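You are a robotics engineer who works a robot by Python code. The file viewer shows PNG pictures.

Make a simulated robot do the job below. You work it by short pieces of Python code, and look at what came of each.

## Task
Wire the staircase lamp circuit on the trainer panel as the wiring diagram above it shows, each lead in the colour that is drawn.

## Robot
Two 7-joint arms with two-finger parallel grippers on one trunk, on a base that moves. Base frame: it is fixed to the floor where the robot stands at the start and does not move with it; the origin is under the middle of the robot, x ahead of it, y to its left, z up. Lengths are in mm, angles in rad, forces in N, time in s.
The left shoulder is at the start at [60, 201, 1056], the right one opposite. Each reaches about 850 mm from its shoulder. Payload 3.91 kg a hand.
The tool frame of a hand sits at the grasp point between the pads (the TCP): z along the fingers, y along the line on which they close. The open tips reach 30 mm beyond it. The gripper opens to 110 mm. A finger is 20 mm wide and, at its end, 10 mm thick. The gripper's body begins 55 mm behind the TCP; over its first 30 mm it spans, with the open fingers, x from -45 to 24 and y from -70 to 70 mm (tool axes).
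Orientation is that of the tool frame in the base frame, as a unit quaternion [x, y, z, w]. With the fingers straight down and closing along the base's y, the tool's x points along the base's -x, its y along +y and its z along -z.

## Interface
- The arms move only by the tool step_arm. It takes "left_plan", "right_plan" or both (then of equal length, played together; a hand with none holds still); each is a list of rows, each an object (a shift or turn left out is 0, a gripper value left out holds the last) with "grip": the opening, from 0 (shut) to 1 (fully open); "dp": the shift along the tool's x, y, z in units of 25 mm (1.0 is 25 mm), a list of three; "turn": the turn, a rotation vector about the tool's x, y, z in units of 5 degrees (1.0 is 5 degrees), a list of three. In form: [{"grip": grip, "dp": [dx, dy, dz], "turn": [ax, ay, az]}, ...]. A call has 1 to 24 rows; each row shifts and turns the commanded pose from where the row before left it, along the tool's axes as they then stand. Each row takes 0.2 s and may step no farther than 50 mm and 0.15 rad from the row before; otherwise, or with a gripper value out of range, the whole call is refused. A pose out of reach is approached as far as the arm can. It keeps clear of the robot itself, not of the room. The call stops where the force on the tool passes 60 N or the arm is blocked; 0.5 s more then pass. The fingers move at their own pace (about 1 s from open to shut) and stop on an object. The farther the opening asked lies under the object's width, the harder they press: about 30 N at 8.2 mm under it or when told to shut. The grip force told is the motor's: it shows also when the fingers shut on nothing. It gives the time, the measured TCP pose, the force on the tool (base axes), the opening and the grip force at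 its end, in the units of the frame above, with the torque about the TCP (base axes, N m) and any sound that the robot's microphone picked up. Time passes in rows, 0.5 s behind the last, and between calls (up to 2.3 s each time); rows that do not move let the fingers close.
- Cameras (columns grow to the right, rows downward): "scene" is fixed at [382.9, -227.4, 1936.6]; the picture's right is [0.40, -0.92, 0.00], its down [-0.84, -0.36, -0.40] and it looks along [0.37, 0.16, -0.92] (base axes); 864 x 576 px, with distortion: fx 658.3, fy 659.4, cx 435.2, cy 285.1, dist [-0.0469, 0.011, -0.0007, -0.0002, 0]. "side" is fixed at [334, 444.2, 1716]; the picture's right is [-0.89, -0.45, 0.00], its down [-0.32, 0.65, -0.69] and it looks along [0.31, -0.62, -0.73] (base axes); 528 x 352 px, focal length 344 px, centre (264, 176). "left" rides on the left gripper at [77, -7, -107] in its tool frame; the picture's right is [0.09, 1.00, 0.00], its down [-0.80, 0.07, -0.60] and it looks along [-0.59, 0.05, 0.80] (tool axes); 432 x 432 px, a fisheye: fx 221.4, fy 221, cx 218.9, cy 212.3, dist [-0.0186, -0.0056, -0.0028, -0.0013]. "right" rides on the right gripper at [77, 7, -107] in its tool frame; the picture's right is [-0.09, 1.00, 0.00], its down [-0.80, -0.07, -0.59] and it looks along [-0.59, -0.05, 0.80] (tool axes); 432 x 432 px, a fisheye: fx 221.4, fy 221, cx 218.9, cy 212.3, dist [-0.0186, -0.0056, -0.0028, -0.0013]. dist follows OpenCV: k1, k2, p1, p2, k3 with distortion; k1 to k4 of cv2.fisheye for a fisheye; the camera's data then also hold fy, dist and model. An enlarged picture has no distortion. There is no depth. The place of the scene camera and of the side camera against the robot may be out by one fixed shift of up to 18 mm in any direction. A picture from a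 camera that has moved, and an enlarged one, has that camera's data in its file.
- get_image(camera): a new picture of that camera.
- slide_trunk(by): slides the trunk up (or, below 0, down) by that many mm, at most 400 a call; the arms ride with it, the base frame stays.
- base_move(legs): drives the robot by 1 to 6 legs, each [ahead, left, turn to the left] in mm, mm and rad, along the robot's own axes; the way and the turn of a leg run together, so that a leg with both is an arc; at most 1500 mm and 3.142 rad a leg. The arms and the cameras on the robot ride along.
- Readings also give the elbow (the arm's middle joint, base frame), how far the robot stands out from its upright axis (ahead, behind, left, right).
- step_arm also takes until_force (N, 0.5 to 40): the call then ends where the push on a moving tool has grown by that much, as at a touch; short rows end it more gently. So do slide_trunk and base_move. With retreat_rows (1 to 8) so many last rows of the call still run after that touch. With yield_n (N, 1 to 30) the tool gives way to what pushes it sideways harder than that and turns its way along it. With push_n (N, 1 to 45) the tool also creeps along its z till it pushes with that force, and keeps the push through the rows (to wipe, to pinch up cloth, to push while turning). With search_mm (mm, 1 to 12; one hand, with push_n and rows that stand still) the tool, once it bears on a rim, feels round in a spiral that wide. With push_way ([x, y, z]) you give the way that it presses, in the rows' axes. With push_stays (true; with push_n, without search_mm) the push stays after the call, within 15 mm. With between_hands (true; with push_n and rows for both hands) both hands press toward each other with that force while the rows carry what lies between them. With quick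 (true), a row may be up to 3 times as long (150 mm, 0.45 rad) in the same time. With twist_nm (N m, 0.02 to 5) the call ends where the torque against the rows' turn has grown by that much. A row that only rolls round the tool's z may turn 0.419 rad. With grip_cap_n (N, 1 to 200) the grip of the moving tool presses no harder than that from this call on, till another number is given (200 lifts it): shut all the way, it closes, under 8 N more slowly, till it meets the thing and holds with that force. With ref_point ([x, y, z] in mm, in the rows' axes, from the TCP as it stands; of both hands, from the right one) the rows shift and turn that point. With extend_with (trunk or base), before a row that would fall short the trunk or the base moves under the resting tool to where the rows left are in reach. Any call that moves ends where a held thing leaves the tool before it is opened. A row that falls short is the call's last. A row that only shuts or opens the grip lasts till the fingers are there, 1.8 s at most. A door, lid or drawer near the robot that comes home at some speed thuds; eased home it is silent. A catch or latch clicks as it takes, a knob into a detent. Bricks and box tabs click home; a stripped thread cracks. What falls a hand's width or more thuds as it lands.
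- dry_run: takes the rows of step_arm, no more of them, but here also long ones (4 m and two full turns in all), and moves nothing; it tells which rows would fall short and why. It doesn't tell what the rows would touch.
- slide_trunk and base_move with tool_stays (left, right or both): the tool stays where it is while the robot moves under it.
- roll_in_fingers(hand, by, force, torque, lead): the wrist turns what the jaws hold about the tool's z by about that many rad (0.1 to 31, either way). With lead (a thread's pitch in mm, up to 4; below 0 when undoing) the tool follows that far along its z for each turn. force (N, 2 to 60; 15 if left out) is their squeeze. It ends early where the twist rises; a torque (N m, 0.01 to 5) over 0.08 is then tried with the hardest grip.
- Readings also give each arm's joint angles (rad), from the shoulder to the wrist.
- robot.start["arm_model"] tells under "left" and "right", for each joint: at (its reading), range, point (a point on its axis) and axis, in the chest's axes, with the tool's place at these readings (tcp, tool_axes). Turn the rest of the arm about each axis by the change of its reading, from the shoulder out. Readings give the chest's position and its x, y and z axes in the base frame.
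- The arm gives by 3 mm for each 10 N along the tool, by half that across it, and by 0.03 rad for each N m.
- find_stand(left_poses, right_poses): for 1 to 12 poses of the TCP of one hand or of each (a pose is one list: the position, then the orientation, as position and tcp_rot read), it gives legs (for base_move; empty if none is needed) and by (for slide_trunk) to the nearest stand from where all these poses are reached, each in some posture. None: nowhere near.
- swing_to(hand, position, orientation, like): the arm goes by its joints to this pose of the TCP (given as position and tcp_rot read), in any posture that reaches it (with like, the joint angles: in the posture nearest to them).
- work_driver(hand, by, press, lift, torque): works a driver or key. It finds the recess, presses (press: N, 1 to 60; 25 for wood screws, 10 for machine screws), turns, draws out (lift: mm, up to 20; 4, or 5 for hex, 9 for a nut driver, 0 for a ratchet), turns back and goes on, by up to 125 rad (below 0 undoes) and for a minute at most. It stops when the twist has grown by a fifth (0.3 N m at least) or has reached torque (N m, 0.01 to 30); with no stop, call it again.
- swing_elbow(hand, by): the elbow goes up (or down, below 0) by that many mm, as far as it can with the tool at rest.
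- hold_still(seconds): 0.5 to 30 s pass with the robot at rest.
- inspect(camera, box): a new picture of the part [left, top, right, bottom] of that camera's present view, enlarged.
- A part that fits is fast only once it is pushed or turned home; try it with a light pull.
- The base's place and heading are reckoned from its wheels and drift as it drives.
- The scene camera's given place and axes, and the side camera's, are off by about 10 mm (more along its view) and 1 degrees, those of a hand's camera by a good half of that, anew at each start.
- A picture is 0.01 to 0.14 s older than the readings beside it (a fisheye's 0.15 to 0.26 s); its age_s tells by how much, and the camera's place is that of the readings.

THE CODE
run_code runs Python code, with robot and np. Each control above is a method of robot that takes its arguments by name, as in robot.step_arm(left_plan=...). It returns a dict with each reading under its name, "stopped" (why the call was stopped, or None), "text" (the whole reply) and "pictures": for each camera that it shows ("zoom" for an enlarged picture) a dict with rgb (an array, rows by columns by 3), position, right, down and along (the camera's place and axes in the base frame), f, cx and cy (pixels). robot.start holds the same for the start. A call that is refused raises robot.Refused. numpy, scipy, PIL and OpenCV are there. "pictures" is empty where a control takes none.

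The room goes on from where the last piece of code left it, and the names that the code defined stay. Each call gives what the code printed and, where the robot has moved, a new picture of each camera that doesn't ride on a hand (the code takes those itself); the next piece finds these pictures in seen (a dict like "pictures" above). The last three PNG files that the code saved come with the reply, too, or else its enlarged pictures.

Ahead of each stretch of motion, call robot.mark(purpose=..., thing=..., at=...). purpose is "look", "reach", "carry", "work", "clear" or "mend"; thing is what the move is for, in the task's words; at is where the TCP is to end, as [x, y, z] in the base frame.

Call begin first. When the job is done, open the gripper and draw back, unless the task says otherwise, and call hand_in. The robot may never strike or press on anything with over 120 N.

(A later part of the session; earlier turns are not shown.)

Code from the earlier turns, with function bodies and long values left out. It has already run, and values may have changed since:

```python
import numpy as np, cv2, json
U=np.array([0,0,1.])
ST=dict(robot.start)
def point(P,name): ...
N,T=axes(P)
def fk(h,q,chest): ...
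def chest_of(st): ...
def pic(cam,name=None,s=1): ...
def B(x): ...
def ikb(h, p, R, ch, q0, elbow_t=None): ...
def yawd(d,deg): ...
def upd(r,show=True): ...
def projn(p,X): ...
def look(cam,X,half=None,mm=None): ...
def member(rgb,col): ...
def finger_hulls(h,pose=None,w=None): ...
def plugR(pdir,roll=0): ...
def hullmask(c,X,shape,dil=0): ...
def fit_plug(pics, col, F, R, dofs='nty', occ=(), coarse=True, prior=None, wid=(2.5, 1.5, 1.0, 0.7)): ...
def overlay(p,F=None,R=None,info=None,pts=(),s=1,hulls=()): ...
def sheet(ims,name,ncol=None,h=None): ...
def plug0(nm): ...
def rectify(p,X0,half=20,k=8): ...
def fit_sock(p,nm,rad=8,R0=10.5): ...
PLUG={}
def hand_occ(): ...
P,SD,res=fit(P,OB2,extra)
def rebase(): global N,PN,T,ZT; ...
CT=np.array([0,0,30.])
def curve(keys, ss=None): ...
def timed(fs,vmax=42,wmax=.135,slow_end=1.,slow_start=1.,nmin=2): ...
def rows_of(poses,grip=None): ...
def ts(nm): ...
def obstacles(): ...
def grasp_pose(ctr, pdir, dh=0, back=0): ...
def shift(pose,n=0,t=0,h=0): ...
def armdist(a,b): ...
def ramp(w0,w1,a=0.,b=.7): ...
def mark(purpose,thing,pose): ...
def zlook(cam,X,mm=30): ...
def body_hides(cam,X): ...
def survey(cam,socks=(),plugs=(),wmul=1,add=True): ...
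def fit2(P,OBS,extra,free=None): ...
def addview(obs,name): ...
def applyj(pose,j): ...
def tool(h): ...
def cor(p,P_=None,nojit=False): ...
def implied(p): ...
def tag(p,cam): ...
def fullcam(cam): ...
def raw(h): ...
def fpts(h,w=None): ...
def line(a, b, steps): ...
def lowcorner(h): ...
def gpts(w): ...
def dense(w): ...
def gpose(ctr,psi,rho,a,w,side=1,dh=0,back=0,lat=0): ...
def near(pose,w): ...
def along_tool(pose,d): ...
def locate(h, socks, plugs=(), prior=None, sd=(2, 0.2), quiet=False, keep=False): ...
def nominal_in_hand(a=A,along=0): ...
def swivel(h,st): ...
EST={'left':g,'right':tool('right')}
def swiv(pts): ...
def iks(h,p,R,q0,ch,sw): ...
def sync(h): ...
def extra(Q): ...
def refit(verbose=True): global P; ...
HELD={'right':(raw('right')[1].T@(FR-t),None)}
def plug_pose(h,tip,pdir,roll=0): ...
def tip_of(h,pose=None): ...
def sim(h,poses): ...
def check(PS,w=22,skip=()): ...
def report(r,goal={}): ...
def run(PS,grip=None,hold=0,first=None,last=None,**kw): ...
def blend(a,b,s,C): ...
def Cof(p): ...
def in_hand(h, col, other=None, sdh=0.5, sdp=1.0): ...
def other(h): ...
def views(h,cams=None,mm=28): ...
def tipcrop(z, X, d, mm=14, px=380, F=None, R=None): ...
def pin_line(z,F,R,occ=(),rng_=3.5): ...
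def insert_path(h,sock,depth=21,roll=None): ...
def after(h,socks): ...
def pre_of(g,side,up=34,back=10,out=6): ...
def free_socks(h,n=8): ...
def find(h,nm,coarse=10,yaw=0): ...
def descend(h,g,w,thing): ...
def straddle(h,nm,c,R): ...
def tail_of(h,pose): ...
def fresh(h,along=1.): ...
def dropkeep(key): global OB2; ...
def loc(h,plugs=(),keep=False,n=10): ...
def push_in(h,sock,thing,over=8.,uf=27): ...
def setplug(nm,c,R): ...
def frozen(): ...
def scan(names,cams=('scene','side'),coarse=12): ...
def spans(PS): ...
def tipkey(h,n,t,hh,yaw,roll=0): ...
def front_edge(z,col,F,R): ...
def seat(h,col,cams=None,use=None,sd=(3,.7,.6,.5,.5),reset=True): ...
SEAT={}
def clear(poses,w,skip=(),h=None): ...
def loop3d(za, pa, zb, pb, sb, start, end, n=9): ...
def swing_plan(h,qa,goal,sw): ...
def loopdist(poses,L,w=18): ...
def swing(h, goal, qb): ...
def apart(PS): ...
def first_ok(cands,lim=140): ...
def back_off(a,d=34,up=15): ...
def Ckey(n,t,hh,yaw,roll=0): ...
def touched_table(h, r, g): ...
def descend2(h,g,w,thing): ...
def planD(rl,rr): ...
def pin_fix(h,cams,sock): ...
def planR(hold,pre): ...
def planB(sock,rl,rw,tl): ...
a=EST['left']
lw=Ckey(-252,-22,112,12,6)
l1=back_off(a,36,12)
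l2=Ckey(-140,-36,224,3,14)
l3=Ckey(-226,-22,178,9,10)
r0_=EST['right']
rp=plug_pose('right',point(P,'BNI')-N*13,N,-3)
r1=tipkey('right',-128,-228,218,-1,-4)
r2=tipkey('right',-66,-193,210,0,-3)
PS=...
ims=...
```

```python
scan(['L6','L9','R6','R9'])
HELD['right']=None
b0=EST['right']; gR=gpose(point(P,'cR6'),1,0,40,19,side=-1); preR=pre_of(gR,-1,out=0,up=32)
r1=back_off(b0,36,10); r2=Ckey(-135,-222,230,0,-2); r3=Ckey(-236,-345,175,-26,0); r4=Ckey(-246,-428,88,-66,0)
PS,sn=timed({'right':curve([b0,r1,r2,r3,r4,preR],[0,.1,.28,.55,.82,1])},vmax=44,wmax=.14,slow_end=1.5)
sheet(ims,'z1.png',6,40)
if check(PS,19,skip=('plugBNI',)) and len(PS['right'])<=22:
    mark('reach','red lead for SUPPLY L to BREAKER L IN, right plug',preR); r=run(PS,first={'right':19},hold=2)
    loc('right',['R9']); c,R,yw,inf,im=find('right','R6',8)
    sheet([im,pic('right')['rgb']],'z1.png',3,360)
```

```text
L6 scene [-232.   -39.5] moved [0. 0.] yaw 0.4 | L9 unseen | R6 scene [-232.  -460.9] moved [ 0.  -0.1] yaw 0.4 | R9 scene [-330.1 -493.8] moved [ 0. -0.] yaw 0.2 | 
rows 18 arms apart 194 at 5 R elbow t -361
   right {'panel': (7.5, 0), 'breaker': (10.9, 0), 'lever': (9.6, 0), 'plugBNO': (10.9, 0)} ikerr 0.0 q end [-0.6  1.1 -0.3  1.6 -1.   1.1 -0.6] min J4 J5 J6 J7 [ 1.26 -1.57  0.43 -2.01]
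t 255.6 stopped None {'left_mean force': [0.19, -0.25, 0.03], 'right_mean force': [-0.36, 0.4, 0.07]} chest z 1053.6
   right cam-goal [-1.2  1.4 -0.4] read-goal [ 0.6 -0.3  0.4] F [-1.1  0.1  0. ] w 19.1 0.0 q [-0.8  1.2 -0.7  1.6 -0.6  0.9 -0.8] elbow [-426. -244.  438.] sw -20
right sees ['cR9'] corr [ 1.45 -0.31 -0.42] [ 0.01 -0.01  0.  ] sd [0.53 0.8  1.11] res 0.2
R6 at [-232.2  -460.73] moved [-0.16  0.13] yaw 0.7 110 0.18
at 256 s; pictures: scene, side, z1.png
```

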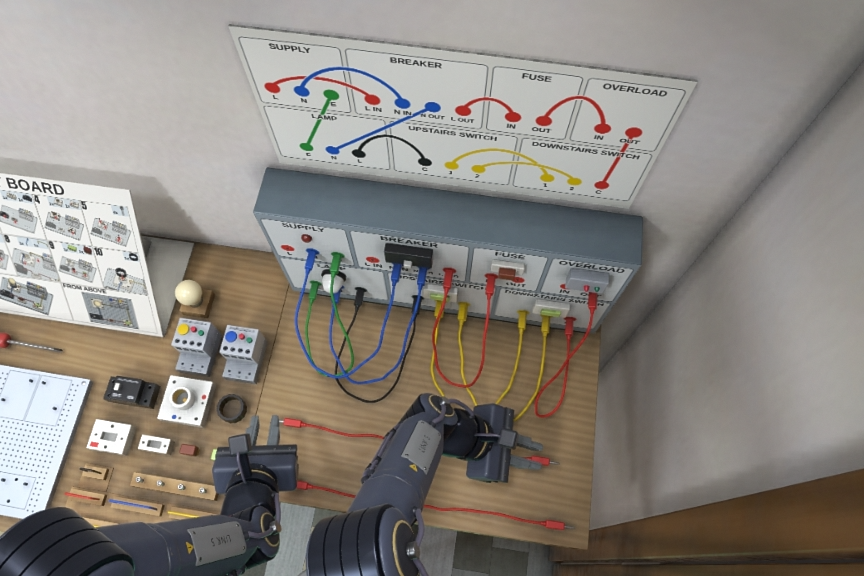

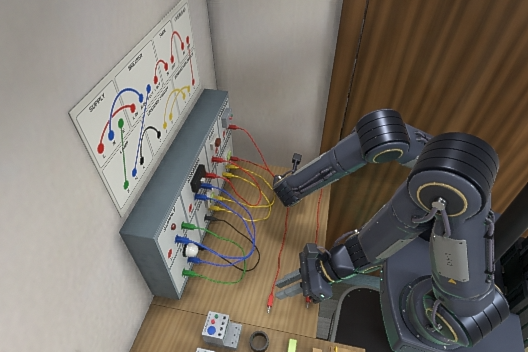

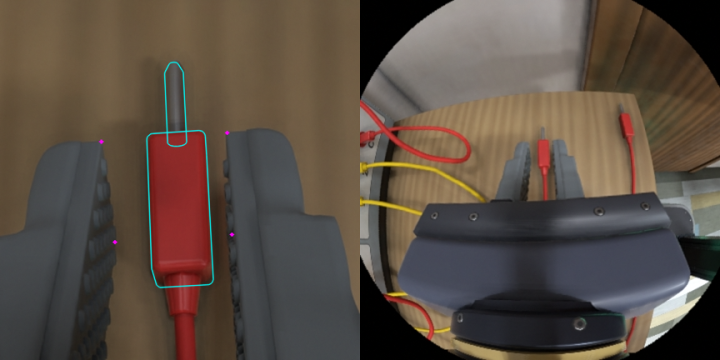

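```python
g=gpose(c,1,0,40,19,side=-1); r=descend('right',g,19,'red lead for SUPPLY L to BREAKER L IN, right plug'); ims=[straddle('right','R6',c,R)]
assert touched_table('right',r,g)
fresh('right',2); a=EST['right']
gL=gpose(point(P,'cL6')+T*6,5,0,40,19); pre=pre_of(gL,1,out=0,up=32); l0=EST['left']
hold=tipkey('right',-200,-410,62,-14,-6); PS=planR(hold,pre); print('span',round(np.linalg.norm(tail_of('right',hold)-point(P,'cL6')+T*23)),check(PS,19))
up=blend(a,hold,.05,Cof(a)+U*30+T*8); q=sim('right',[up])[0][0]; qb=swing_plan('right',q,hold,12)
sheet(ims,'z1.png',1,260)
```

```text
{'table(fing)': (-4.0, 13)}
t 258.7 stopped stopped in row 13 (right hand): the force on the tool changed by as much as was asked; the commanded pose now lies on the row's line, as far along as the tool got {} chest z 1053.9
   right cam-goal [-0.2 -0.4  4.9] read-goal [-0.3 -2.1  4.3] F [-0.3 -1.   1.3] w 19.0 0.1 q [-0.8  1.3 -0.7  1.6 -0.6  0.9 -0.8] elbow [-414. -242.  416.] sw -22
seen off [-0.48  1.  ] 110 0.24
stop height 0.9 0.3
rows 17 arms apart 150 at 16 R elbow t -246
   right {'table(fing)': (-0.6, 0)} ikerr 0.0 q end [-1.   1.  -0.8  2.3 -2.8  0.5  0.3] min J4 J5 J6 J7 [ 1.6  -2.83  0.44 -0.84]
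   left {} ikerr 0.0 q end [-0.5  1.1 -0.2  1.7 -0.9  1.2 -0.5] min J4 J5 J6 J7 [ 1.69 -2.24  0.79 -0.48]
span 339 True
q [-0.85  1.25 -0.73  1.66 -0.63  0.87 -0.86] -> [-0.42  0.78 -0.18  2.29 -2.42  0.84 -0.5 ] err 0.0 elbow [-448. -415.  515.]
[[-232.0, -455.0, 38.0], [-241.0, -485.0, 45.0], [-239.0, -495.0, 48.0], [-233.0, -484.0, 49.0], [-227.0, -451.0, 53.0], [-231.0, -402.0, 64.0]] {}
at 259 s; pictures: scene, side, z1.png
```

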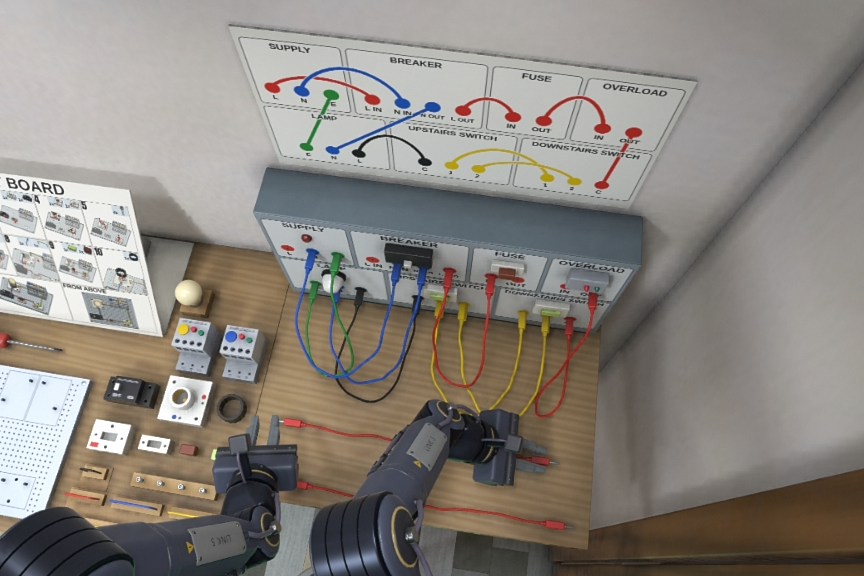

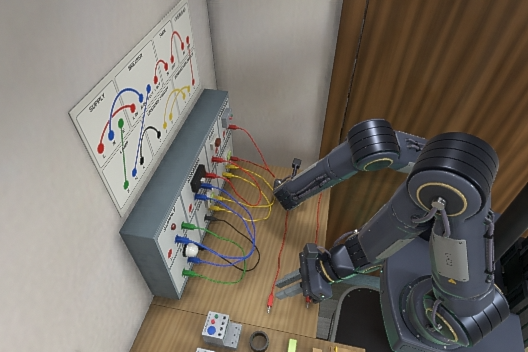

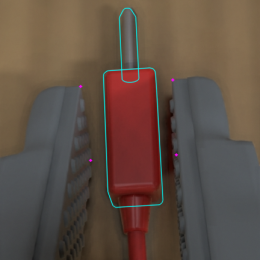

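```python
for yw_,tt in ((-55,-438),(-45,-428),(-35,-420)):
    mid=tipkey('right',-210,tt,46,yw_,-3); ps=line(a,mid,np.linspace(0,1,8)); q=sim('right',ps)[-1][0]; qb=swing_plan('right',q,hold,12); ch=chest_of(ST)
    print(yw_,[round(np.linalg.norm(tail_of('right',fk('right',q+(qb-q)*s,ch)[:2])-point(P,'cL6')+T*23)) for s in np.linspace(0,1,7)])
sheet(ims,'z1.png',1,30)
```

```text
q [-1.02  1.18 -0.73  1.93 -1.09  0.55 -0.74] -> [-0.42  0.78 -0.18  2.29 -2.42  0.84 -0.5 ] err 0.0 elbow [-448. -415.  515.]
[[-229.0, -411.0, 48.0], [-241.0, -430.0, 40.0], [-246.0, -438.0, 36.0], [-245.0, -435.0, 38.0], [-239.0, -423.0, 46.0], [-231.0, -402.0, 64.0]] {}
-55 [332, 350, 361, 364, 361, 352, 339]
q [-1.05  1.15 -0.74  2.05 -1.46  0.46 -0.49] -> [-0.42  0.78 -0.18  2.29 -2.42  0.84 -0.5 ] err 0.0 elbow [-448. -415.  515.]
[[-233.0, -405.0, 48.0], [-244.0, -417.0, 37.0], [-249.0, -421.0, 32.0], [-248.0, -419.0, 34.0], [-241.0, -412.0, 44.0], [-231.0, -402.0, 64.0]] {}
-45 [329, 340, 347, 349, 348, 344, 339]
q [-1.05  1.13 -0.76  2.16 -1.97  0.44 -0.12] -> [-0.42  0.78 -0.18  2.29 -2.42  0.84 -0.5 ] err 0.0 elbow [-448. -415.  515.]
[[-237.0, -401.0, 48.0], [-245.0, -405.0, 35.0], [-248.0, -405.0, 30.0], [-246.0, -403.0, 33.0], [-241.0, -401.0, 45.0], [-231.0, -402.0, 64.0]] {}
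-35 [329, 333, 334, 335, 335, 336, 339]
at 259 s; pictures: z1.png
```

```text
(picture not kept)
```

```python
mid=tipkey('right',-208,-428,58,-42,-3); hold=tipkey('right',-200,-410,70,-14,-6); up=blend(a,mid,.15,Cof(a)+U*24+T*10)
PS,sn=timed({'right':curve([a,up,mid],[0,.35,1])},vmax=34,wmax=.135,slow_end=.8)
assert check(PS,19)
mark('carry','red lead for SUPPLY L to BREAKER L IN',hold); r=run(PS,first={'right':0}); assert r['stopped'] is None and 9<r['right_gripper_width']<13
qb=swing_plan('right',np.array(ST['right_joint angles']),hold,13); r=swing('right',hold,qb)
scan(['L6'],('scene','side'),coarse=22)
c6=point(P,'cL6'); yw6=np.degrees(np.arctan2(PLUG['L6'][:,0]@N,PLUG['L6'][:,0]@T))
gL=gpose(c6,yw6,0,40,19); pre=pre_of(gL,1,out=0,up=32); l0=EST['left']
PS,sn=timed({'left':curve([l0,pre])},vmax=36,wmax=.14,slow_end=1.3); sheet(ims,'z1.png',1,30)
if check(PS,19):
    mark('reach','red lead for SUPPLY L to BREAKER L IN, left plug',pre); r=run(PS,hold=2)
    loc('left',['L9']); c,R,yw,inf,im=find('left','L6',10)
    sheet([im,pic('left')['rgb'],pic('right')['rgb']],'z1.png',3,360)
```

```text
rows 8 arms apart 180 at 5 R elbow t -238
   right {'table(fing)': (-0.6, 0)} ikerr 0.0 q end [-1.1  1.1 -0.8  2.1 -1.6  0.4 -0.5] min J4 J5 J6 J7 [ 1.6  -1.57  0.43 -0.84]
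t 261.4 stopped None {} chest z 1053.7
   right cam-goal [-0.2 -0.3 -0.2] read-goal [ 0.6 -0.7  1. ] F [ 0.5 -0.6  0.6] w 11.1 30.0 q [-1.3  1.3 -1.   2.1 -1.2  0.1 -0.6] elbow [-533. -148.  433.] sw -43
q [-1.26  1.34 -1.04  2.09 -1.23  0.12 -0.64] -> [-0.41  0.75 -0.16  2.29 -2.39  0.84 -0.54] err 0.0 elbow [-456. -422.  520.]
[[-234.0, -408.0, 62.0], [-267.0, -431.0, 28.0], [-283.0, -437.0, 12.0], [-280.0, -430.0, 12.0], [-261.0, -416.0, 31.0], [-231.0, -402.0, 72.0]] {'table(fing)': (-2.3, 5)}
Traceback (most recent call last):
  File "code134", line 5, in <module>
    qb=swing_plan('right',np.array(ST['right_joint angles']),hold,13); r=swing('right',hold,qb)
                                                                         ~~~~~^^^^^^^^^^^^^^^^^
  File "code76", line 7, in swing
    r=upd(robot.swing_to(hand=h,position=(goal[0]+off).tolist(),orientation=Rot.from_matrix(goal[1]).as_quat().tolist(),like=qb.tolist())); report(r,{h:goal}); EST[h]=goal
          ~~~~~~~~~~~~~~^^^^^^^^^^^^^^^^^^^^^^^^^^^^^^^^^^^^^^^^^^^^^^^^^^^^^^^^^^^^^^^^^^^^^^^^^^^^^^^^^^^^^^^^^^^^^^^^^^^^^^^^^^^^^^^^^
Refused: it found no way there; nothing moved
at 261 s; pictures: scene, side
```

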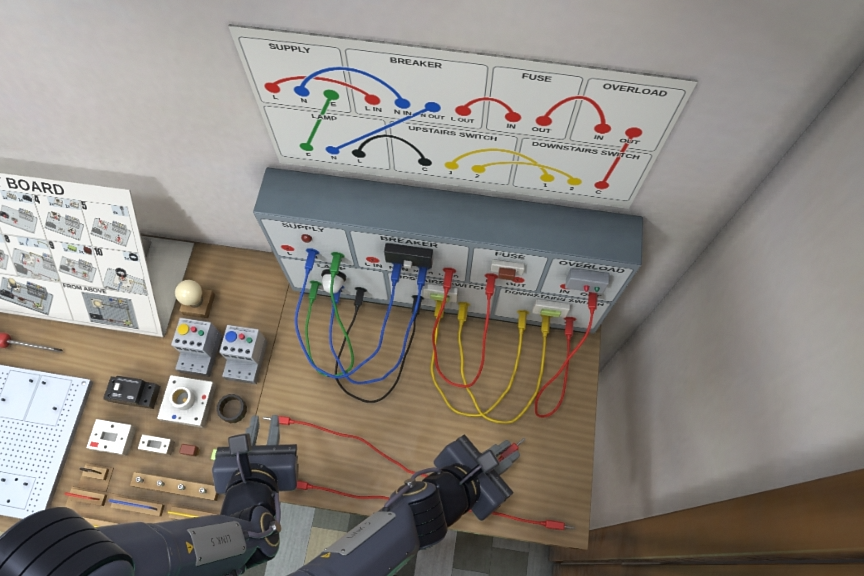

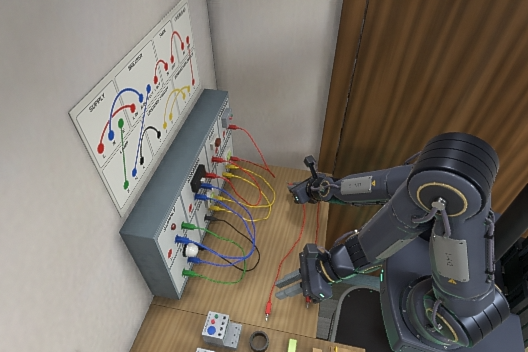

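```python
q0=np.array(ST['right_joint angles']); ch=chest_of(ST); x0,R0_,pts,_=fk('right',q0,ch); q=q0.copy(); z0=pts[3][2]
for sw in range(-40,25,5):
    q,e,pts=iks('right',x0,R0_,q,ch,np.radians(sw)); print(sw,q.round(2),round(e,1),B(pts[3]).round(),round(pts[3][2]-z0))
scan(['L9','R9'])
P['cL6']=P['cL6']+[0,18]; scan(['L6'],('scene','side'),coarse=14); sheet(ims,'z1.png',1,30)
```

```text
-40 [-1.24  1.31 -1.01  2.09 -1.33  0.16 -0.55] 0.0 [-528. -151.  443.] 9
-35 [-1.2   1.25 -0.95  2.09 -1.44  0.24 -0.48] 0.0 [-519. -169.  458.] 23
-30 [-1.15  1.19 -0.88  2.09 -1.51  0.31 -0.45] 0.0 [-510. -188.  471.] 36
-25 [-1.1   1.14 -0.81  2.09 -1.55  0.39 -0.44] 0.0 [-501. -207.  482.] 48
-20 [-1.04  1.09 -0.74  2.09 -1.59  0.47 -0.44] 0.0 [-492. -228.  491.] 57
-15 [-0.98  1.04 -0.66  2.09 -1.62  0.55 -0.45] 0.0 [-483. -249.  498.] 64
-10 [-0.91  1.   -0.57  2.09 -1.65  0.63 -0.46] 0.0 [-474. -271.  504.] 69
-5 [-0.84  0.96 -0.48  2.09 -1.68  0.71 -0.47] 0.0 [-464. -294.  507.] 73
0 [-0.75  0.93 -0.38  2.09 -1.71  0.78 -0.49] 0.0 [-456. -317.  508.] 74
5 [-0.67  0.91 -0.28  2.09 -1.74  0.86 -0.5 ] 0.0 [-447. -339.  507.] 73
10 [-0.58  0.89 -0.18  2.09 -1.77  0.94 -0.52] 0.0 [-439. -362.  504.] 69
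15 [-0.49  0.88 -0.07  2.09 -1.79  1.01 -0.54] 0.0 [-431. -385.  498.] 64
20 [-0.39  0.88  0.04  2.09 -1.82  1.09 -0.56] 0.0 [-423. -407.  491.] 57
L9 unseen | R9 scene [-330.1 -493.8] moved [-0.  0.] yaw 0.2 | 
L6 side [-230.4  -18.9] moved [1.7 2.7] yaw -3.1 |
at 261 s; pictures: z1.png
```

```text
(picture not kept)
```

```python
mark('mend','right elbow back out, holding the red lead',EST['right']); r=upd(robot.swing_elbow(hand='right',by=74)); report(r,{'right':EST['right']})
for h in EST: sync(h)
c6=point(P,'cL6'); gL=gpose(c6,1,0,40,19); pre=pre_of(gL,1,out=0,up=32); l0=EST['left']; a=EST['right']
hold=tipkey('right',-205,-398,62,-18,-6)
PS=first_ok([lambda d=d:timed({'right':curve([a,hold,hold],[0,.55,1+d]),'left':curve([l0,l0,pre],[0,.02+d,1+d])},vmax=36,wmax=.14,slow_end=1.3) for d in (0,.1,.25)])
print('span',round(np.linalg.norm(tail_of('right',hold)-c6+T*23))); sheet(ims,'z1.png',1,30)
if swivel('right',ST)>-12 and check(PS,19):
    mark('reach','red lead for SUPPLY L to BREAKER L IN, left plug',pre); r=run(PS,hold=2)
    loc('left',['L9']); c,R,yw,inf,im=find('left','L6',10)
    sheet([im,pic('left')['rgb'],pic('right')['rgb']],'z1.png',3,360)
```

```text
t 262.8 stopped None {} chest z 1053.8
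   right cam-goal [0.2 0.1 0.2] read-goal [ 1.  -0.4  1.4] F [-0.9  0.4 -0.8] w 11.1 30.0 q [-0.9  1.  -0.6  2.1 -1.6  0.6 -0.5] elbow [-472. -268.  506.] sw -10
span 345
rows 14 arms apart 147 at 11 R elbow t -286
   right {} ikerr 0.0 q end [-0.9  0.9 -0.6  2.3 -2.4  0.6 -0.1] min J4 J5 J6 J7 [ 2.08 -2.39  0.59 -0.47]
   left {} ikerr 0.0 q end [-0.5  1.1 -0.3  1.7 -0.9  1.3 -0.5] min J4 J5 J6 J7 [ 1.66 -2.24  0.79 -0.48]
t 266.0 stopped None {'left_mean force': [0.0, -0.2, 0.45], 'right_mean force': [0.31, 0.25, -0.41]} chest z 1053.6
   right cam-goal [ 0.5 -1.1 -1. ] read-goal [ 0.  -2.5  0.7] F [0.  0.5 0.4] w 11.1 29.5 q [-0.8  0.9 -0.5  2.3 -2.4  0.7 -0.2] elbow [-475. -310.  520.] sw -6
   left cam-goal [0.7 0.2 0.5] read-goal [ 0.1 -2.   0.3] F [ 0.7 -0.1 -0.8] w 19.0 0.0 q [-0.5  1.1 -0.3  1.7 -0.9  1.2 -0.5] elbow [-374. -118.  459.] sw -3
left sees [] corr [-0.34 -0.09 -0.26] [0. 0. 0.] sd [1.3 1.3 1.3] res None
L6 at [-230.54  -17.73] moved [-0.18  1.16] yaw 5.4 109 0.13
at 266 s; pictures: scene, side, z1.png
```

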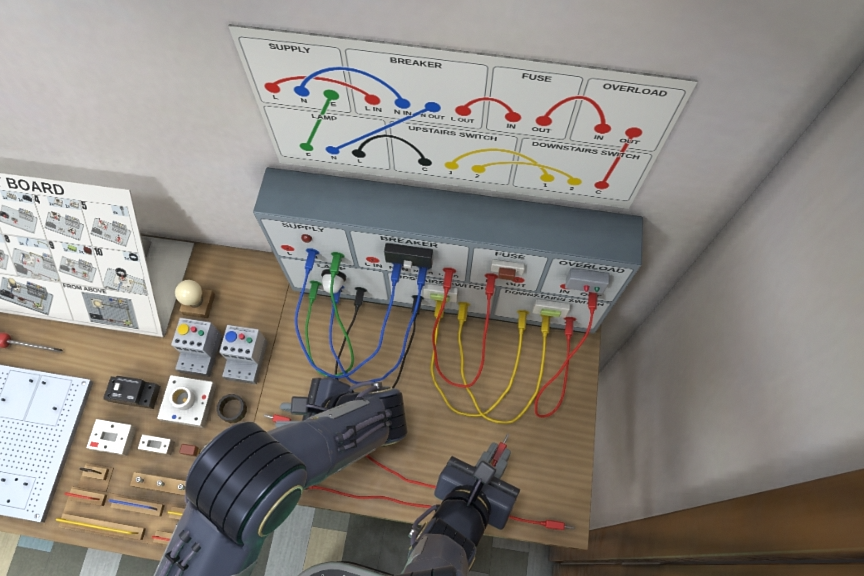

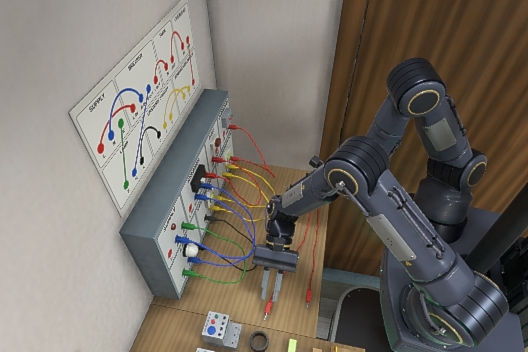

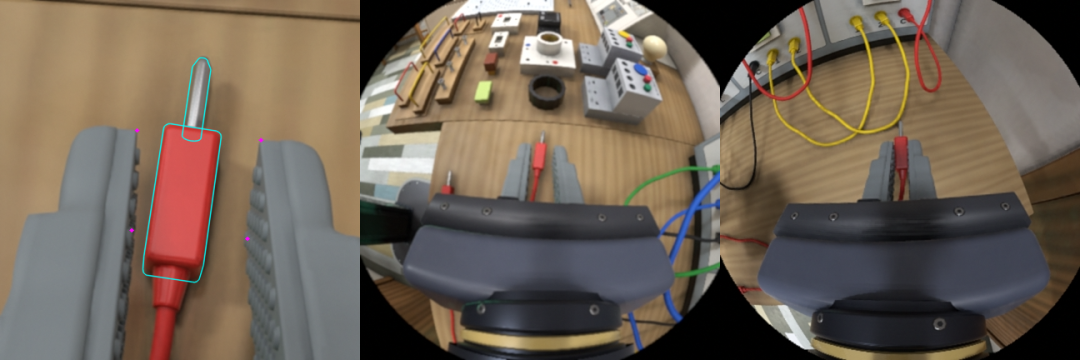

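```python
g=gpose(c,4.5,0,40,19,back=.5); print(apart({'left':[EST['left'],shift(g,h=17),g]}))
r=descend('left',g,19,'red lead for SUPPLY L to BREAKER L IN, left plug'); ims=[straddle('left','L6',c,R)]
assert touched_table('left',r,g); sheet(ims,'z1.png',2,260)
fresh('left',2); l0=EST['left']; r0_=EST['right']; seat('right','red',('right','scene'))
rw=tipkey('right',-172,-258,222,-3,-5)
for rl in (15,22):
    PS,lp=planB('SL',rl,rw,-16); print(spans(PS)); print(check(PS),clear([plug_pose('left',point(P,'SL')+N*18,N,rl)],18)); print([s[0][4:].round(2).tolist() for s in sim('left',PS['left'])[::2]])
```

```text
147.26373971266005
{'table(fing)': (-4.0, 13)}
t 268.8 stopped stopped in row 11 (left hand): the force on the tool changed by as much as was asked; the commanded pose now lies on the row's line, as far along as the tool got {} chest z 1053.5
   left cam-goal [ 0.6 -1.4  3.8] read-goal [-0.  -2.2  4.5] F [ 0.3 -0.2  0.4] w 19.0 0.0 q [-0.5  1.1 -0.3  1.7 -0.9  1.1 -0.4] elbow [-363. -124.  440.] sw -2
seen off [ 0.02 -0.54] 107 0.26
stop height -0.2 0.5
right [('right', [-0.1, -0.1], 0.66), ('scene', [-1.2, -0.1], 0.69)]
  seat [-0.15 -0.1  -0.61] rot [ 0.   0.  -0.2] res 3.5 tip at [-207.1  -397.5    61.95]
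[347, 342, 336, 330, 324, 317, 310, 303, 296, 291, 290, 285, 285, 288, 288, 287, 287, 287]
rows 17 arms apart 143 at 2 R elbow t -328
   left {'panel': (13.0, 17), 'table(fing)': (-0.6, 0)} ikerr 0.0 q end [-0.6  0.6 -0.6  1.8 -1.6  0.3 -1.7] min J4 J5 J6 J7 [ 1.7  -1.79  0.31 -1.67]
   right {} ikerr 0.0 q end [-1.3  0.6 -0.7  2.  -1.3  0.4 -1.5] min J4 J5 J6 J7 [ 2.02 -2.35  0.4  -1.47]
True {'panel': (8.1, 0), 'plugSN': (7.5, 0)}
[[-0.93, 1.13, -0.44], [-1.01, 1.11, -0.5], [-1.18, 1.02, -0.56], [-1.37, 0.93, -0.64], [-1.53, 0.85, -0.81], [-1.62, 0.7, -1.16], [-1.78, 0.44, -1.36], [-1.72, 0.33, -1.52], [-1.62, 0.31, -1.65]]
[347, 343, 337, 331, 325, 319, 313, 306, 298, 293, 291, 289, 285, 286, 288, 287, 287, 287, 287]
rows 18 arms apart 141 at 2 R elbow t -328
   left {'panel': (13.0, 18), 'plugSN': (14.6, 18), 'table(fing)': (-0.6, 0)} ikerr 0.0 q end [-0.6  0.6 -0.6  1.8 -1.6  0.4 -1.7] min J4 J5 J6 J7 [ 1.7  -1.75  0.42 -1.7 ]
   right {} ikerr 0.0 q end [-1.3  0.6 -0.7  2.  -1.3  0.4 -1.5] min J4 J5 J6 J7 [ 2.02 -2.35  0.4  -1.47]
True {'panel': (8.1, 0), 'plugSN': (7.1, 0)}
[[-0.93, 1.13, -0.44], [-1.0, 1.13, -0.51], [-1.14, 1.05, -0.59], [-1.3, 0.97, -0.69], [-1.44, 0.91, -0.85], [-1.53, 0.83, -1.14], [-1.66, 0.65, -1.41], [-1.75, 0.46, -1.53], [-1.66, 0.43, -1.65], [-1.63, 0.42, -1.7]]
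at 269 s; pictures: scene, side, z1.png
```

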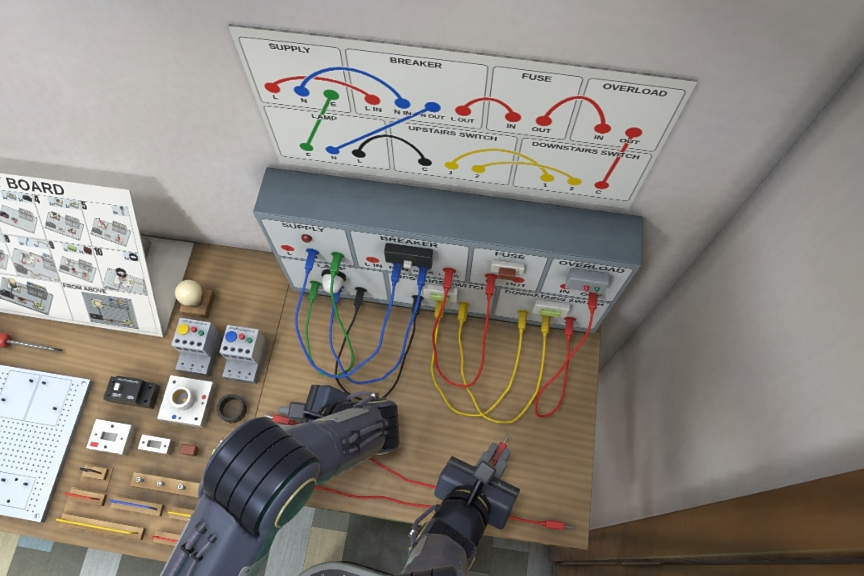

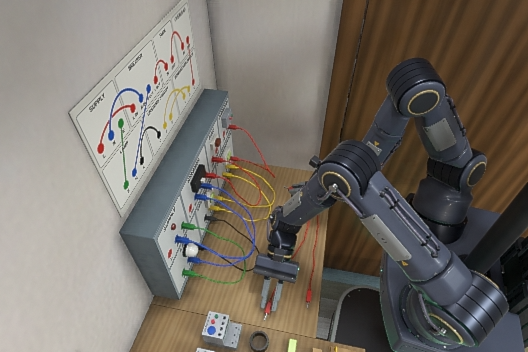

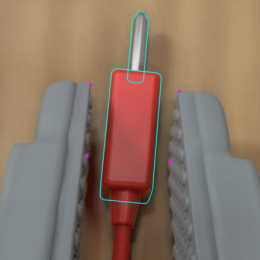

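```python
PS,lp=planB('SL',18,rw,-16)
if check(PS):
    mark('carry','red lead into SUPPLY L',lp); r=run(PS,first={'left':0},hold=3)
    loc('left',n=4); loc('right',n=4); ims=seat('left','red',('left','side','scene'))+seat('right','red',('right','side','scene')); print(B(point(P,'SL')))
    sheet(ims,'z1.png',6,200); sheet([pic('left')['rgb'],pic('right')['rgb']],'z2.png')
```

```text
rows 18 arms apart 142 at 2 R elbow t -328
   left {'panel': (13.0, 18), 'table(fing)': (-0.6, 0)} ikerr 0.0 q end [-0.6  0.6 -0.6  1.8 -1.6  0.4 -1.7] min J4 J5 J6 J7 [ 1.7  -1.77  0.36 -1.68]
   right {} ikerr 0.0 q end [-1.3  0.6 -0.7  2.  -1.3  0.4 -1.5] min J4 J5 J6 J7 [ 2.02 -2.35  0.4  -1.47]
t 273.8 stopped None {'left_mean force': [-0.28, -0.17, -0.21], 'right_mean force': [-0.02, 0.12, -0.06]} chest z 1053.5
   left cam-goal [ 0.6 -1.   0.1] read-goal [-0.3 -2.5 -1.1] F [ 0.1 -0.7  0.1] w 11.2 30.6 q [-0.5  0.5 -0.4  1.8 -1.6  0.4 -1.7] elbow [-455.    5.  553.] sw -7
   right cam-goal [-1.  -0.7 -0.2] read-goal [-1.6 -1.4  1.5] F [-0.1  0.3 -0.5] w 11.1 30.3 q [-1.3  0.6 -0.7  2.  -1.3  0.4 -1.4] elbow [-598. -332.  581.] sw -5
left sees ['SL', 'BLI'] corr [-0.   -0.46 -0.06] [ 0.01  0.   -0.03] sd [0.29 0.26 0.39] res 0.2
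right sees ['BLI', 'FO', 'OI', 'SL'] corr [ 0.76 -0.    0.16] [-0.01 -0.01 -0.03] sd [0.2  0.36 0.48] res 0.5
left [('left', [0.3, 0.0], 0.8), ('side', [0.5, 0.0], 0.73), ('scene', [0.1, 0.0], 0.76)]
  seat [ 0.24  0.26 -0.84] rot [-0.   0.1  0. ] res 0.6 tip at [-14.29 -17.46 204.18]
right [('right', [-0.1, 0.0], 0.78), ('side', [-0.1, -1.2], 0.71), ('scene', [-0.35, -0.1], 0.67)]
  seat [-0.17 -0.11 -0.64] rot [ 0.   0.  -0.1] res 0.7 tip at [-172.12 -258.81  222.17]
[  0.   -16.12 204.78]
at 274 s; pictures: scene, side, z1.png, z2.png
```

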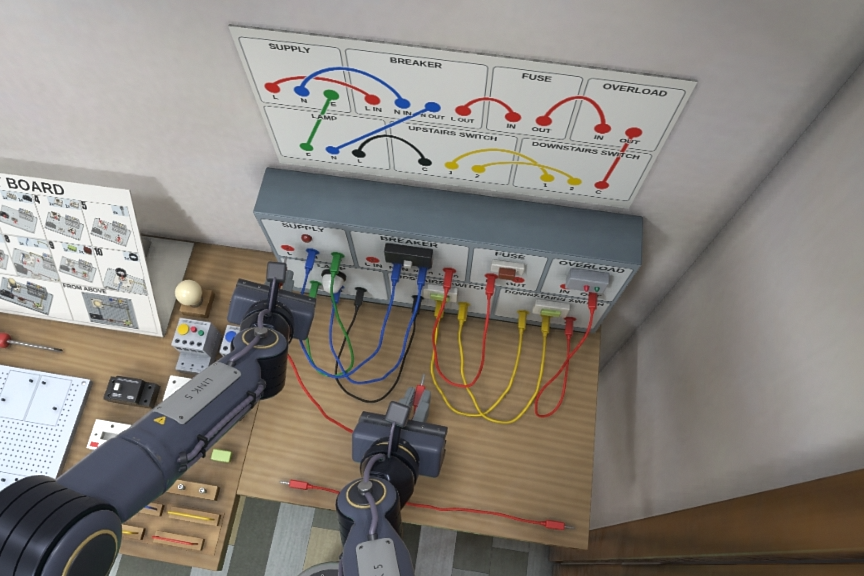

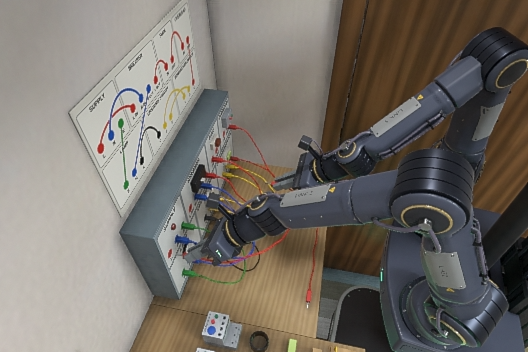

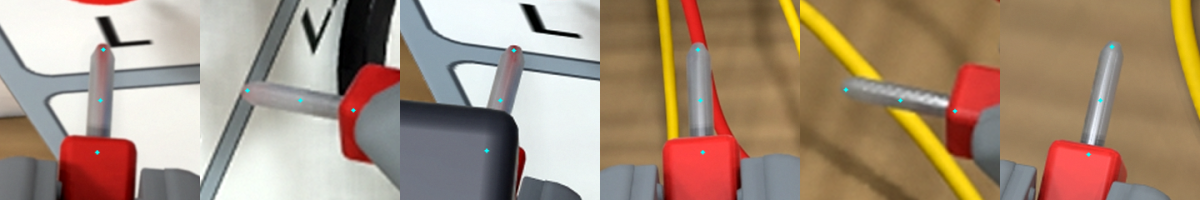

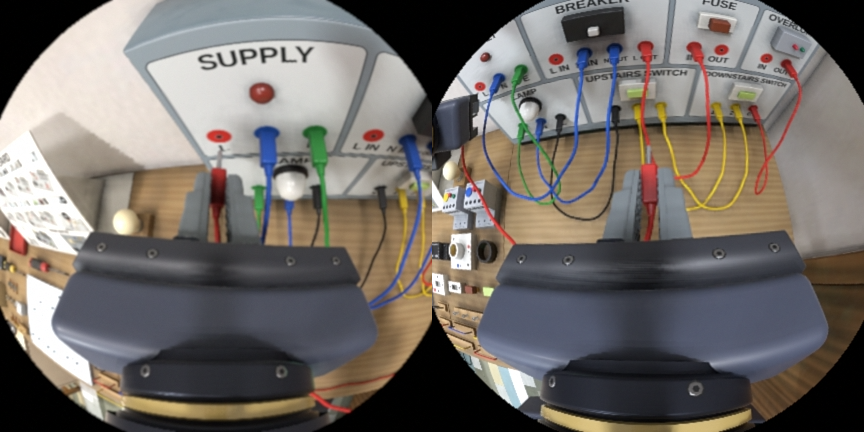

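```python
ok,ims=push_in('left','SL','red lead into SUPPLY L'); sheet(ims,'z1.png')
```

```text
t 277.2 stopped None {'heard': 'snap'} chest z 1053.5
   left cam-goal [ 0.7  1.2 -0.5] read-goal [-0.6 -0.2 -0.2] F [-4.3  0.2  1.5] w 11.2 29.7 q [-0.4  0.6 -0.4  1.7 -1.5  0.4 -1.8] elbow [-435.    4.  540.] sw -6
HOME
at 277 s; pictures: scene, side, z1.png
```

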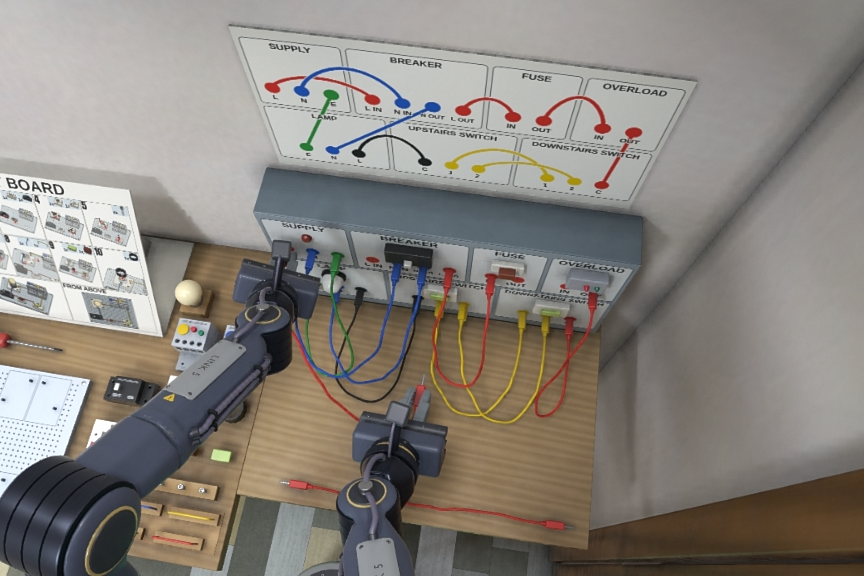

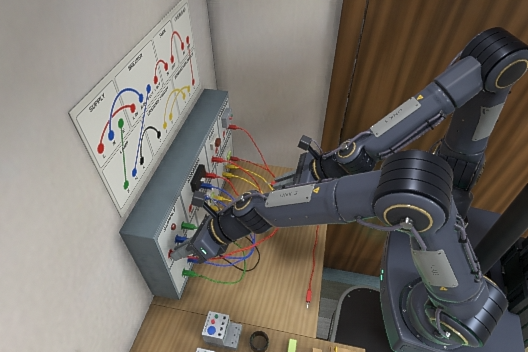

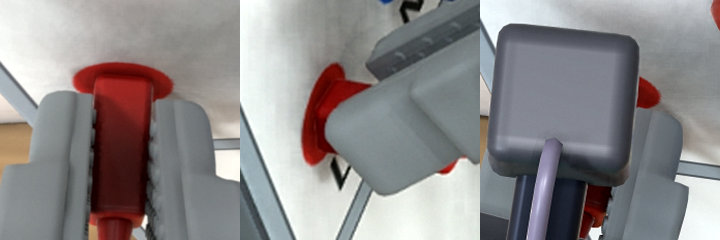

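```python
HELD['left']=None
a=EST['left']; lw=Ckey(-268,8,112,14,6); l1=back_off(a,36,12); l2=Ckey(-140,0,224,3,16); l3=Ckey(-234,10,178,9,10)
r0_=EST['right']; rp=plug_pose('right',point(P,'BLI')-N*13,N,-4); r1=tipkey('right',-128,-190,220,-1,-5); r2=tipkey('right',-66,-153,210,0,-4)
PS=first_ok([lambda d=d:timed({'left':curve([a,l1,l2,l3,lw,lw],[0,.12,.34,.58,.85,1+d]),'right':curve([r0_,r0_,r1,r2,rp],[0,.2+d,.52+d,.78+d,1+d])},vmax=40,wmax=.13,slow_end=2) for d in (0,.1,.2,.3)])
sheet(ims,'z1.png',3,30); print(clear([plug_pose('right',point(P,'BLI')+N*18,N,-4)],19))
if check(PS,19,skip=('plugSL',)):
    mark('carry','red lead into BREAKER L IN',rp); r=run(PS,first={'left':19},hold=4)
    loc('right',n=3); ims=seat('right','red',('right','side','scene')); print(B(point(P,'BLI')))
    sheet(ims+[pic('right')['rgb']],'z1.png',4,300)
```

```text
{'panel': (5.9, 0), 'breaker': (10.8, 0), 'plugBNI': (11.2, 0)}
rows 13 arms apart 140 at 7 R elbow t -330
   left {'panel': (6.8, 0), 'plugSN': (6.1, 0)} ikerr 0.0 q end [-0.6  0.5 -0.5  2.6 -2.3  0.8 -0.4] min J4 J5 J6 J7 [ 1.67 -2.33  0.41 -1.82]
   right {'panel': (13.0, 13)} ikerr 0.0 q end [-0.9  1.  -0.4  1.3 -0.9  0.5 -2. ] min J4 J5 J6 J7 [ 1.29 -1.35  0.41 -1.98]
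t 281.3 stopped None {'left_mean force': [0.2, 0.18, -0.06], 'right_mean force': [-0.34, -0.5, 0.13]} chest z 1052.4
   left cam-goal [ 0.3  1.  -0.9] read-goal [-0.  -0.6 -0.2] F [-0.1  0.1  0. ] w 19.0 0.1 q [-0.5  0.5 -0.4  2.6 -2.3  0.9 -0.5] elbow [-476.   19.  562.] sw -10
   right cam-goal [-0.8  1.5 -1.4] read-goal [-0.2 -0.4  0.3] F [-0.9 -0.8  0.1] w 11.1 29.9 q [-0.9  1.  -0.3  1.3 -1.   0.5 -1.9] elbow [-467. -281.  503.] sw 0
right sees ['BLI', 'FO'] corr [ 0.7  -1.09  0.48] [ 0.06  0.02 -0.07] sd [0.34 0.29 0.48] res 0.3
right [('right', [-0.1, 0.0], 0.82), ('side', [-0.5, -0.2], 0.64), ('scene', [-0.05, 0.0], 0.85)]
  seat [-0.36 -0.12 -0.16] rot [ 0.  -0.2 -0.1] res 0.7 tip at [ -13.19 -150.77  204.62]
[   0.   -151.13  204.78]
at 281 s; pictures: scene, side, z1.png
```

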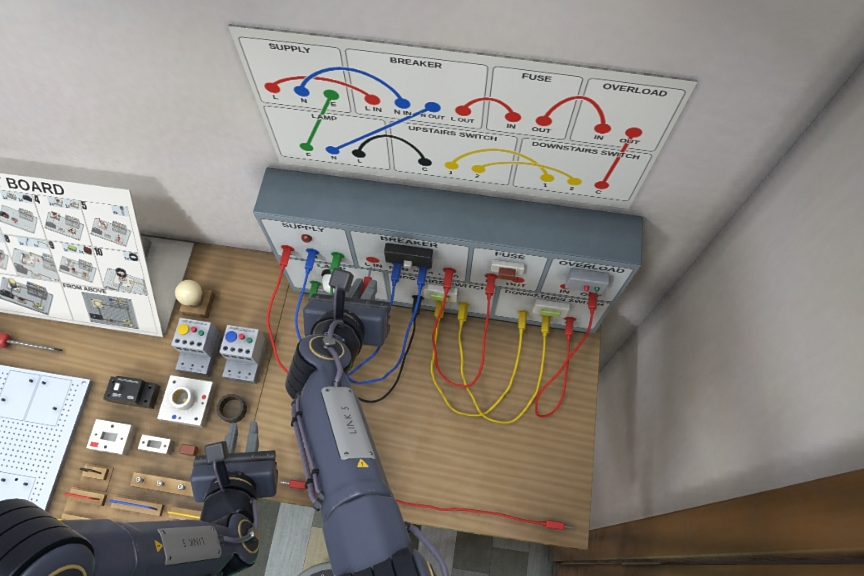

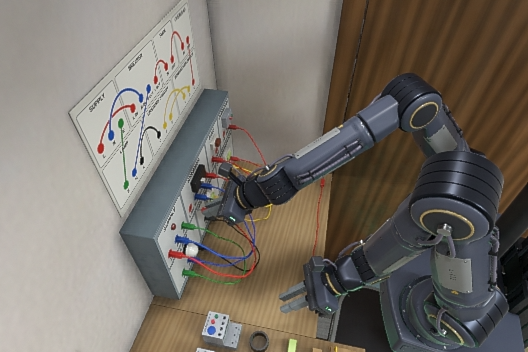

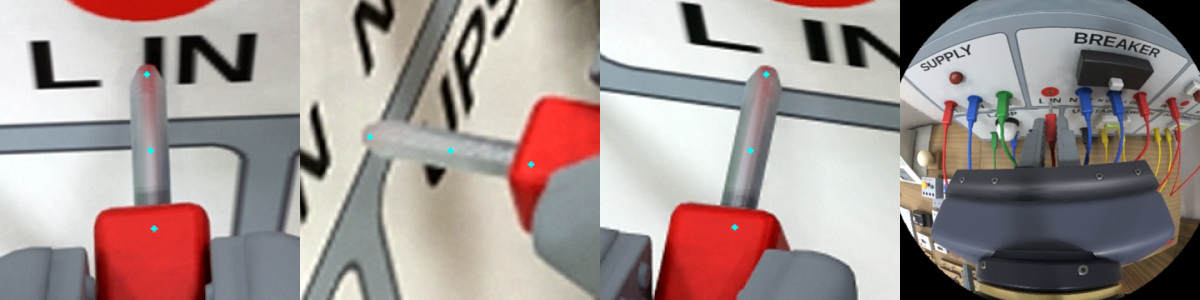

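```python
ok,ims=push_in('right','BLI','red lead into BREAKER L IN'); sheet(ims,'z1.png')
scan(['L9','R9'])
b0=EST['right']; gR=gpose(point(P,'cR9'),1,0,40,19,side=-1); preR=pre_of(gR,-1,out=0,up=32)
Hs=HELD['right']; HELD['right']=None
r1=back_off(b0,36,10); r2=Ckey(-135,-175,232,0,-3); r3=Ckey(-215,-240,225,-8,-2)
q=sim('right',[r1,r2])[-1][0]
for sw in (10,20):
    for st in (r2,r3):
        q=sim('right',[r1,r2,st])[-1][0]; qb=swing_plan('right',q,shift(preR,h=6),sw)
HELD['right']=Hs
```

```text
t 284.8 stopped None {'heard': 'snap'} chest z 1052.4
   right cam-goal [-0.9 -0.1  0.4] read-goal [-0.2 -0.2  1.3] F [-2.1  1.   0.1] w 11.1 30.0 q [-0.8  1.  -0.3  1.2 -1.   0.6 -2. ] elbow [-442. -290.  481.] sw 3
HOME
L9 scene [-330.2  -72.5] moved [-0.  0.] yaw 0.1 | R9 scene [-330.1 -493.8] moved [ 0. -0.] yaw 0.2 | 
q [-0.97  0.74 -0.31  1.67 -1.22  0.56 -1.64] -> [-0.48  0.93 -0.19  2.02 -1.2   1.13 -0.32] err 0.0 elbow [-420. -380.  487.]
[[-135.0, -175.0, 232.0], [-151.0, -248.0, 172.0], [-181.0, -318.0, 123.0], [-223.0, -382.0, 85.0], [-274.0, -438.0, 59.0], [-330.0, -486.0, 46.0]] {}
q [-1.1   0.55 -0.39  2.   -1.37  0.64 -1.32] -> [-0.48  0.93 -0.19  2.02 -1.2   1.13 -0.32] err 0.0 elbow [-420. -380.  487.]
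[[-215.0, -240.0, 225.0], [-217.0, -296.0, 180.0], [-230.0, -351.0, 139.0], [-255.0, -402.0, 102.0], [-289.0, -448.0, 71.0], [-330.0, -486.0, 46.0]] {}
q [-0.97  0.74 -0.31  1.67 -1.22  0.56 -1.64] -> [-0.3   0.91  0.02  2.02 -1.31  1.28 -0.26] err 0.0 elbow [-409. -425.  475.]
[[-135.0, -175.0, 232.0], [-151.0, -252.0, 169.0], [-184.0, -323.0, 119.0], [-227.0, -387.0, 82.0], [-277.0, -442.0, 58.0], [-330.0, -486.0, 46.0]] {}
q [-1.1   0.55 -0.39  2.   -1.37  0.64 -1.32] -> [-0.3   0.91  0.02  2.02 -1.31  1.28 -0.26] err 0.0 elbow [-409. -425.  475.]
[[-215.0, -240.0, 225.0], [-216.0, -299.0, 180.0], [-231.0, -355.0, 138.0], [-256.0, -406.0, 101.0], [-290.0, -450.0, 70.0], [-330.0, -486.0, 46.0]] {}
at 285 s; pictures: scene, side, z1.png
```

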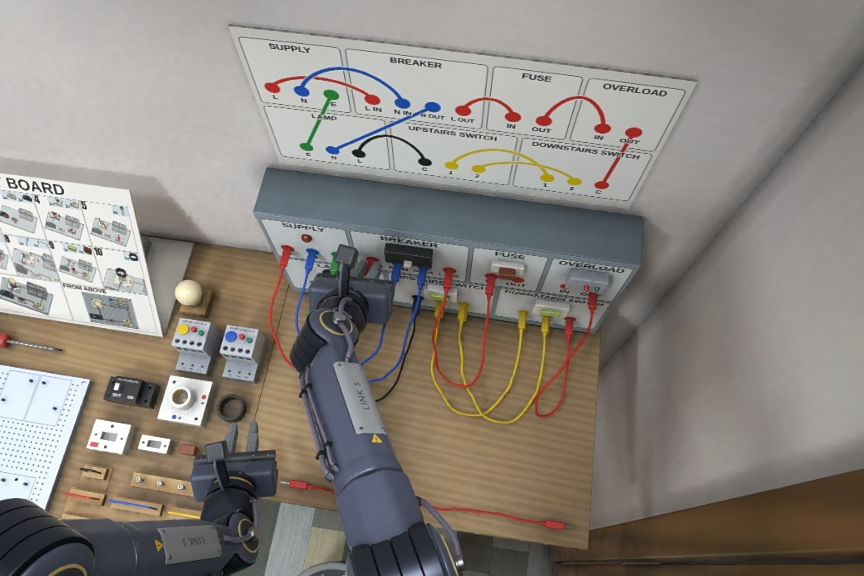

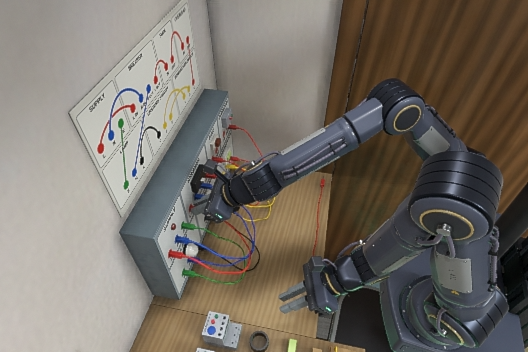

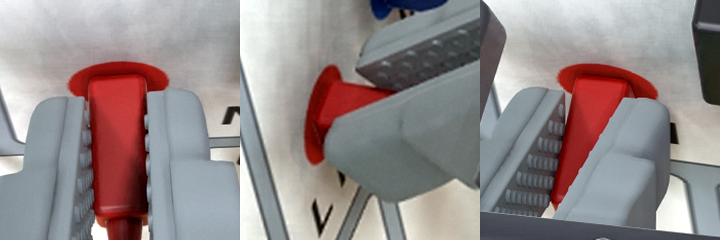

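```python
HELD['right']=None
r2=Ckey(-135,-170,232,0,-3); r3=Ckey(-228,-222,226,-6,-2); preR=pre_of(gR,-1,out=0,up=36)
PS,sn=timed({'right':curve([b0,r1,r2,r3],[0,.2,.58,1])},vmax=44,wmax=.14,slow_end=.7); sheet(ims,'z1.png',3,30)
assert check(PS,19,skip=('plugBLI',))
mark('reach','red lead for FUSE OUT to OVERLOAD IN, right plug',preR); r=run(PS,first={'right':19}); assert r['stopped'] is None
qa=np.array(ST['right_joint angles']); qb=swing_plan('right',qa,preR,18); ch=chest_of(ST)
way=[fk('right',qa+(qb-qa)*s,ch) for s in np.linspace(0,1,15)]; Cs=np.array([B(o[0]+o[1]@CT) for o in way]); Lq=fk('left',ST['left_joint angles'],ch)
dmin=min(armdist((Lq[2],Lq[0],Lq[1]),(o[2],o[0],o[1])) for o in way); print(Cs[:,0].max(),Cs[:,2].min(),dmin)
if Cs[:,0].max()<-208 and Cs[:,2].min()>38 and dmin>135:
    r=swing('right',preR,qb); r=upd(robot.hold_still(seconds=.5))
    for h in EST: sync(h)
    loc('right',['R9']); c,R,yw,inf,im=find('right','R9',8)
    sheet([im,pic('right')['rgb']],'z1.png',3,360)
```

```text
rows 7 arms apart 174 at 6 R elbow t -356
   right {'panel': (6.2, 0), 'breaker': (11.1, 0), 'plugBNI': (11.0, 0)} ikerr 0.0 q end [-1.1  0.5 -0.4  2.  -1.4  0.7 -1.3] min J4 J5 J6 J7 [ 1.14 -1.37  0.57 -2.01]
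t 287.0 stopped None {} chest z 1053.9
   right cam-goal [-0.7 -0.1  2.5] read-goal [-0.7 -2.4  2.8] F [-0.1  0.  -0.3] w 19.1 0.1 q [-1.3  0.6 -0.6  2.  -1.2  0.5 -1.4] elbow [-609. -328.  582.] sw -5
q [-1.33  0.59 -0.62  2.02 -1.24  0.52 -1.38] -> [-0.34  0.92 -0.03  2.01 -1.29  1.25 -0.27] err 0.0 elbow [-410. -415.  477.]
[[-229.0, -224.0, 230.0], [-226.0, -287.0, 182.0], [-237.0, -347.0, 139.0], [-260.0, -402.0, 101.0], [-292.0, -448.0, 69.0], [-330.0, -486.0, 44.0]] {}
-225.64007911870988 43.65985087944648 177.34492500094947
t 290.0 stopped None {} chest z 1053.5
   right cam-goal [0.5 1.2 1.8] read-goal [ 0.3 -1.9  0.4] F [-0.2 -0.4  0.4] w 19.1 0.1 q [-0.4  0.9 -0.   2.  -1.3  1.2 -0.3] elbow [-413. -412.  482.] sw 17
right sees ['cR9'] corr [ 0.3  -0.42 -0.92] [ 0. -0.  0.] sd [0.43 0.56 1.23] res 0.1
R9 at [-330.11 -493.84] moved [-0.02 -0.06] yaw 0.6 110 0.18
at 291 s; pictures: scene, side, z1.png
```

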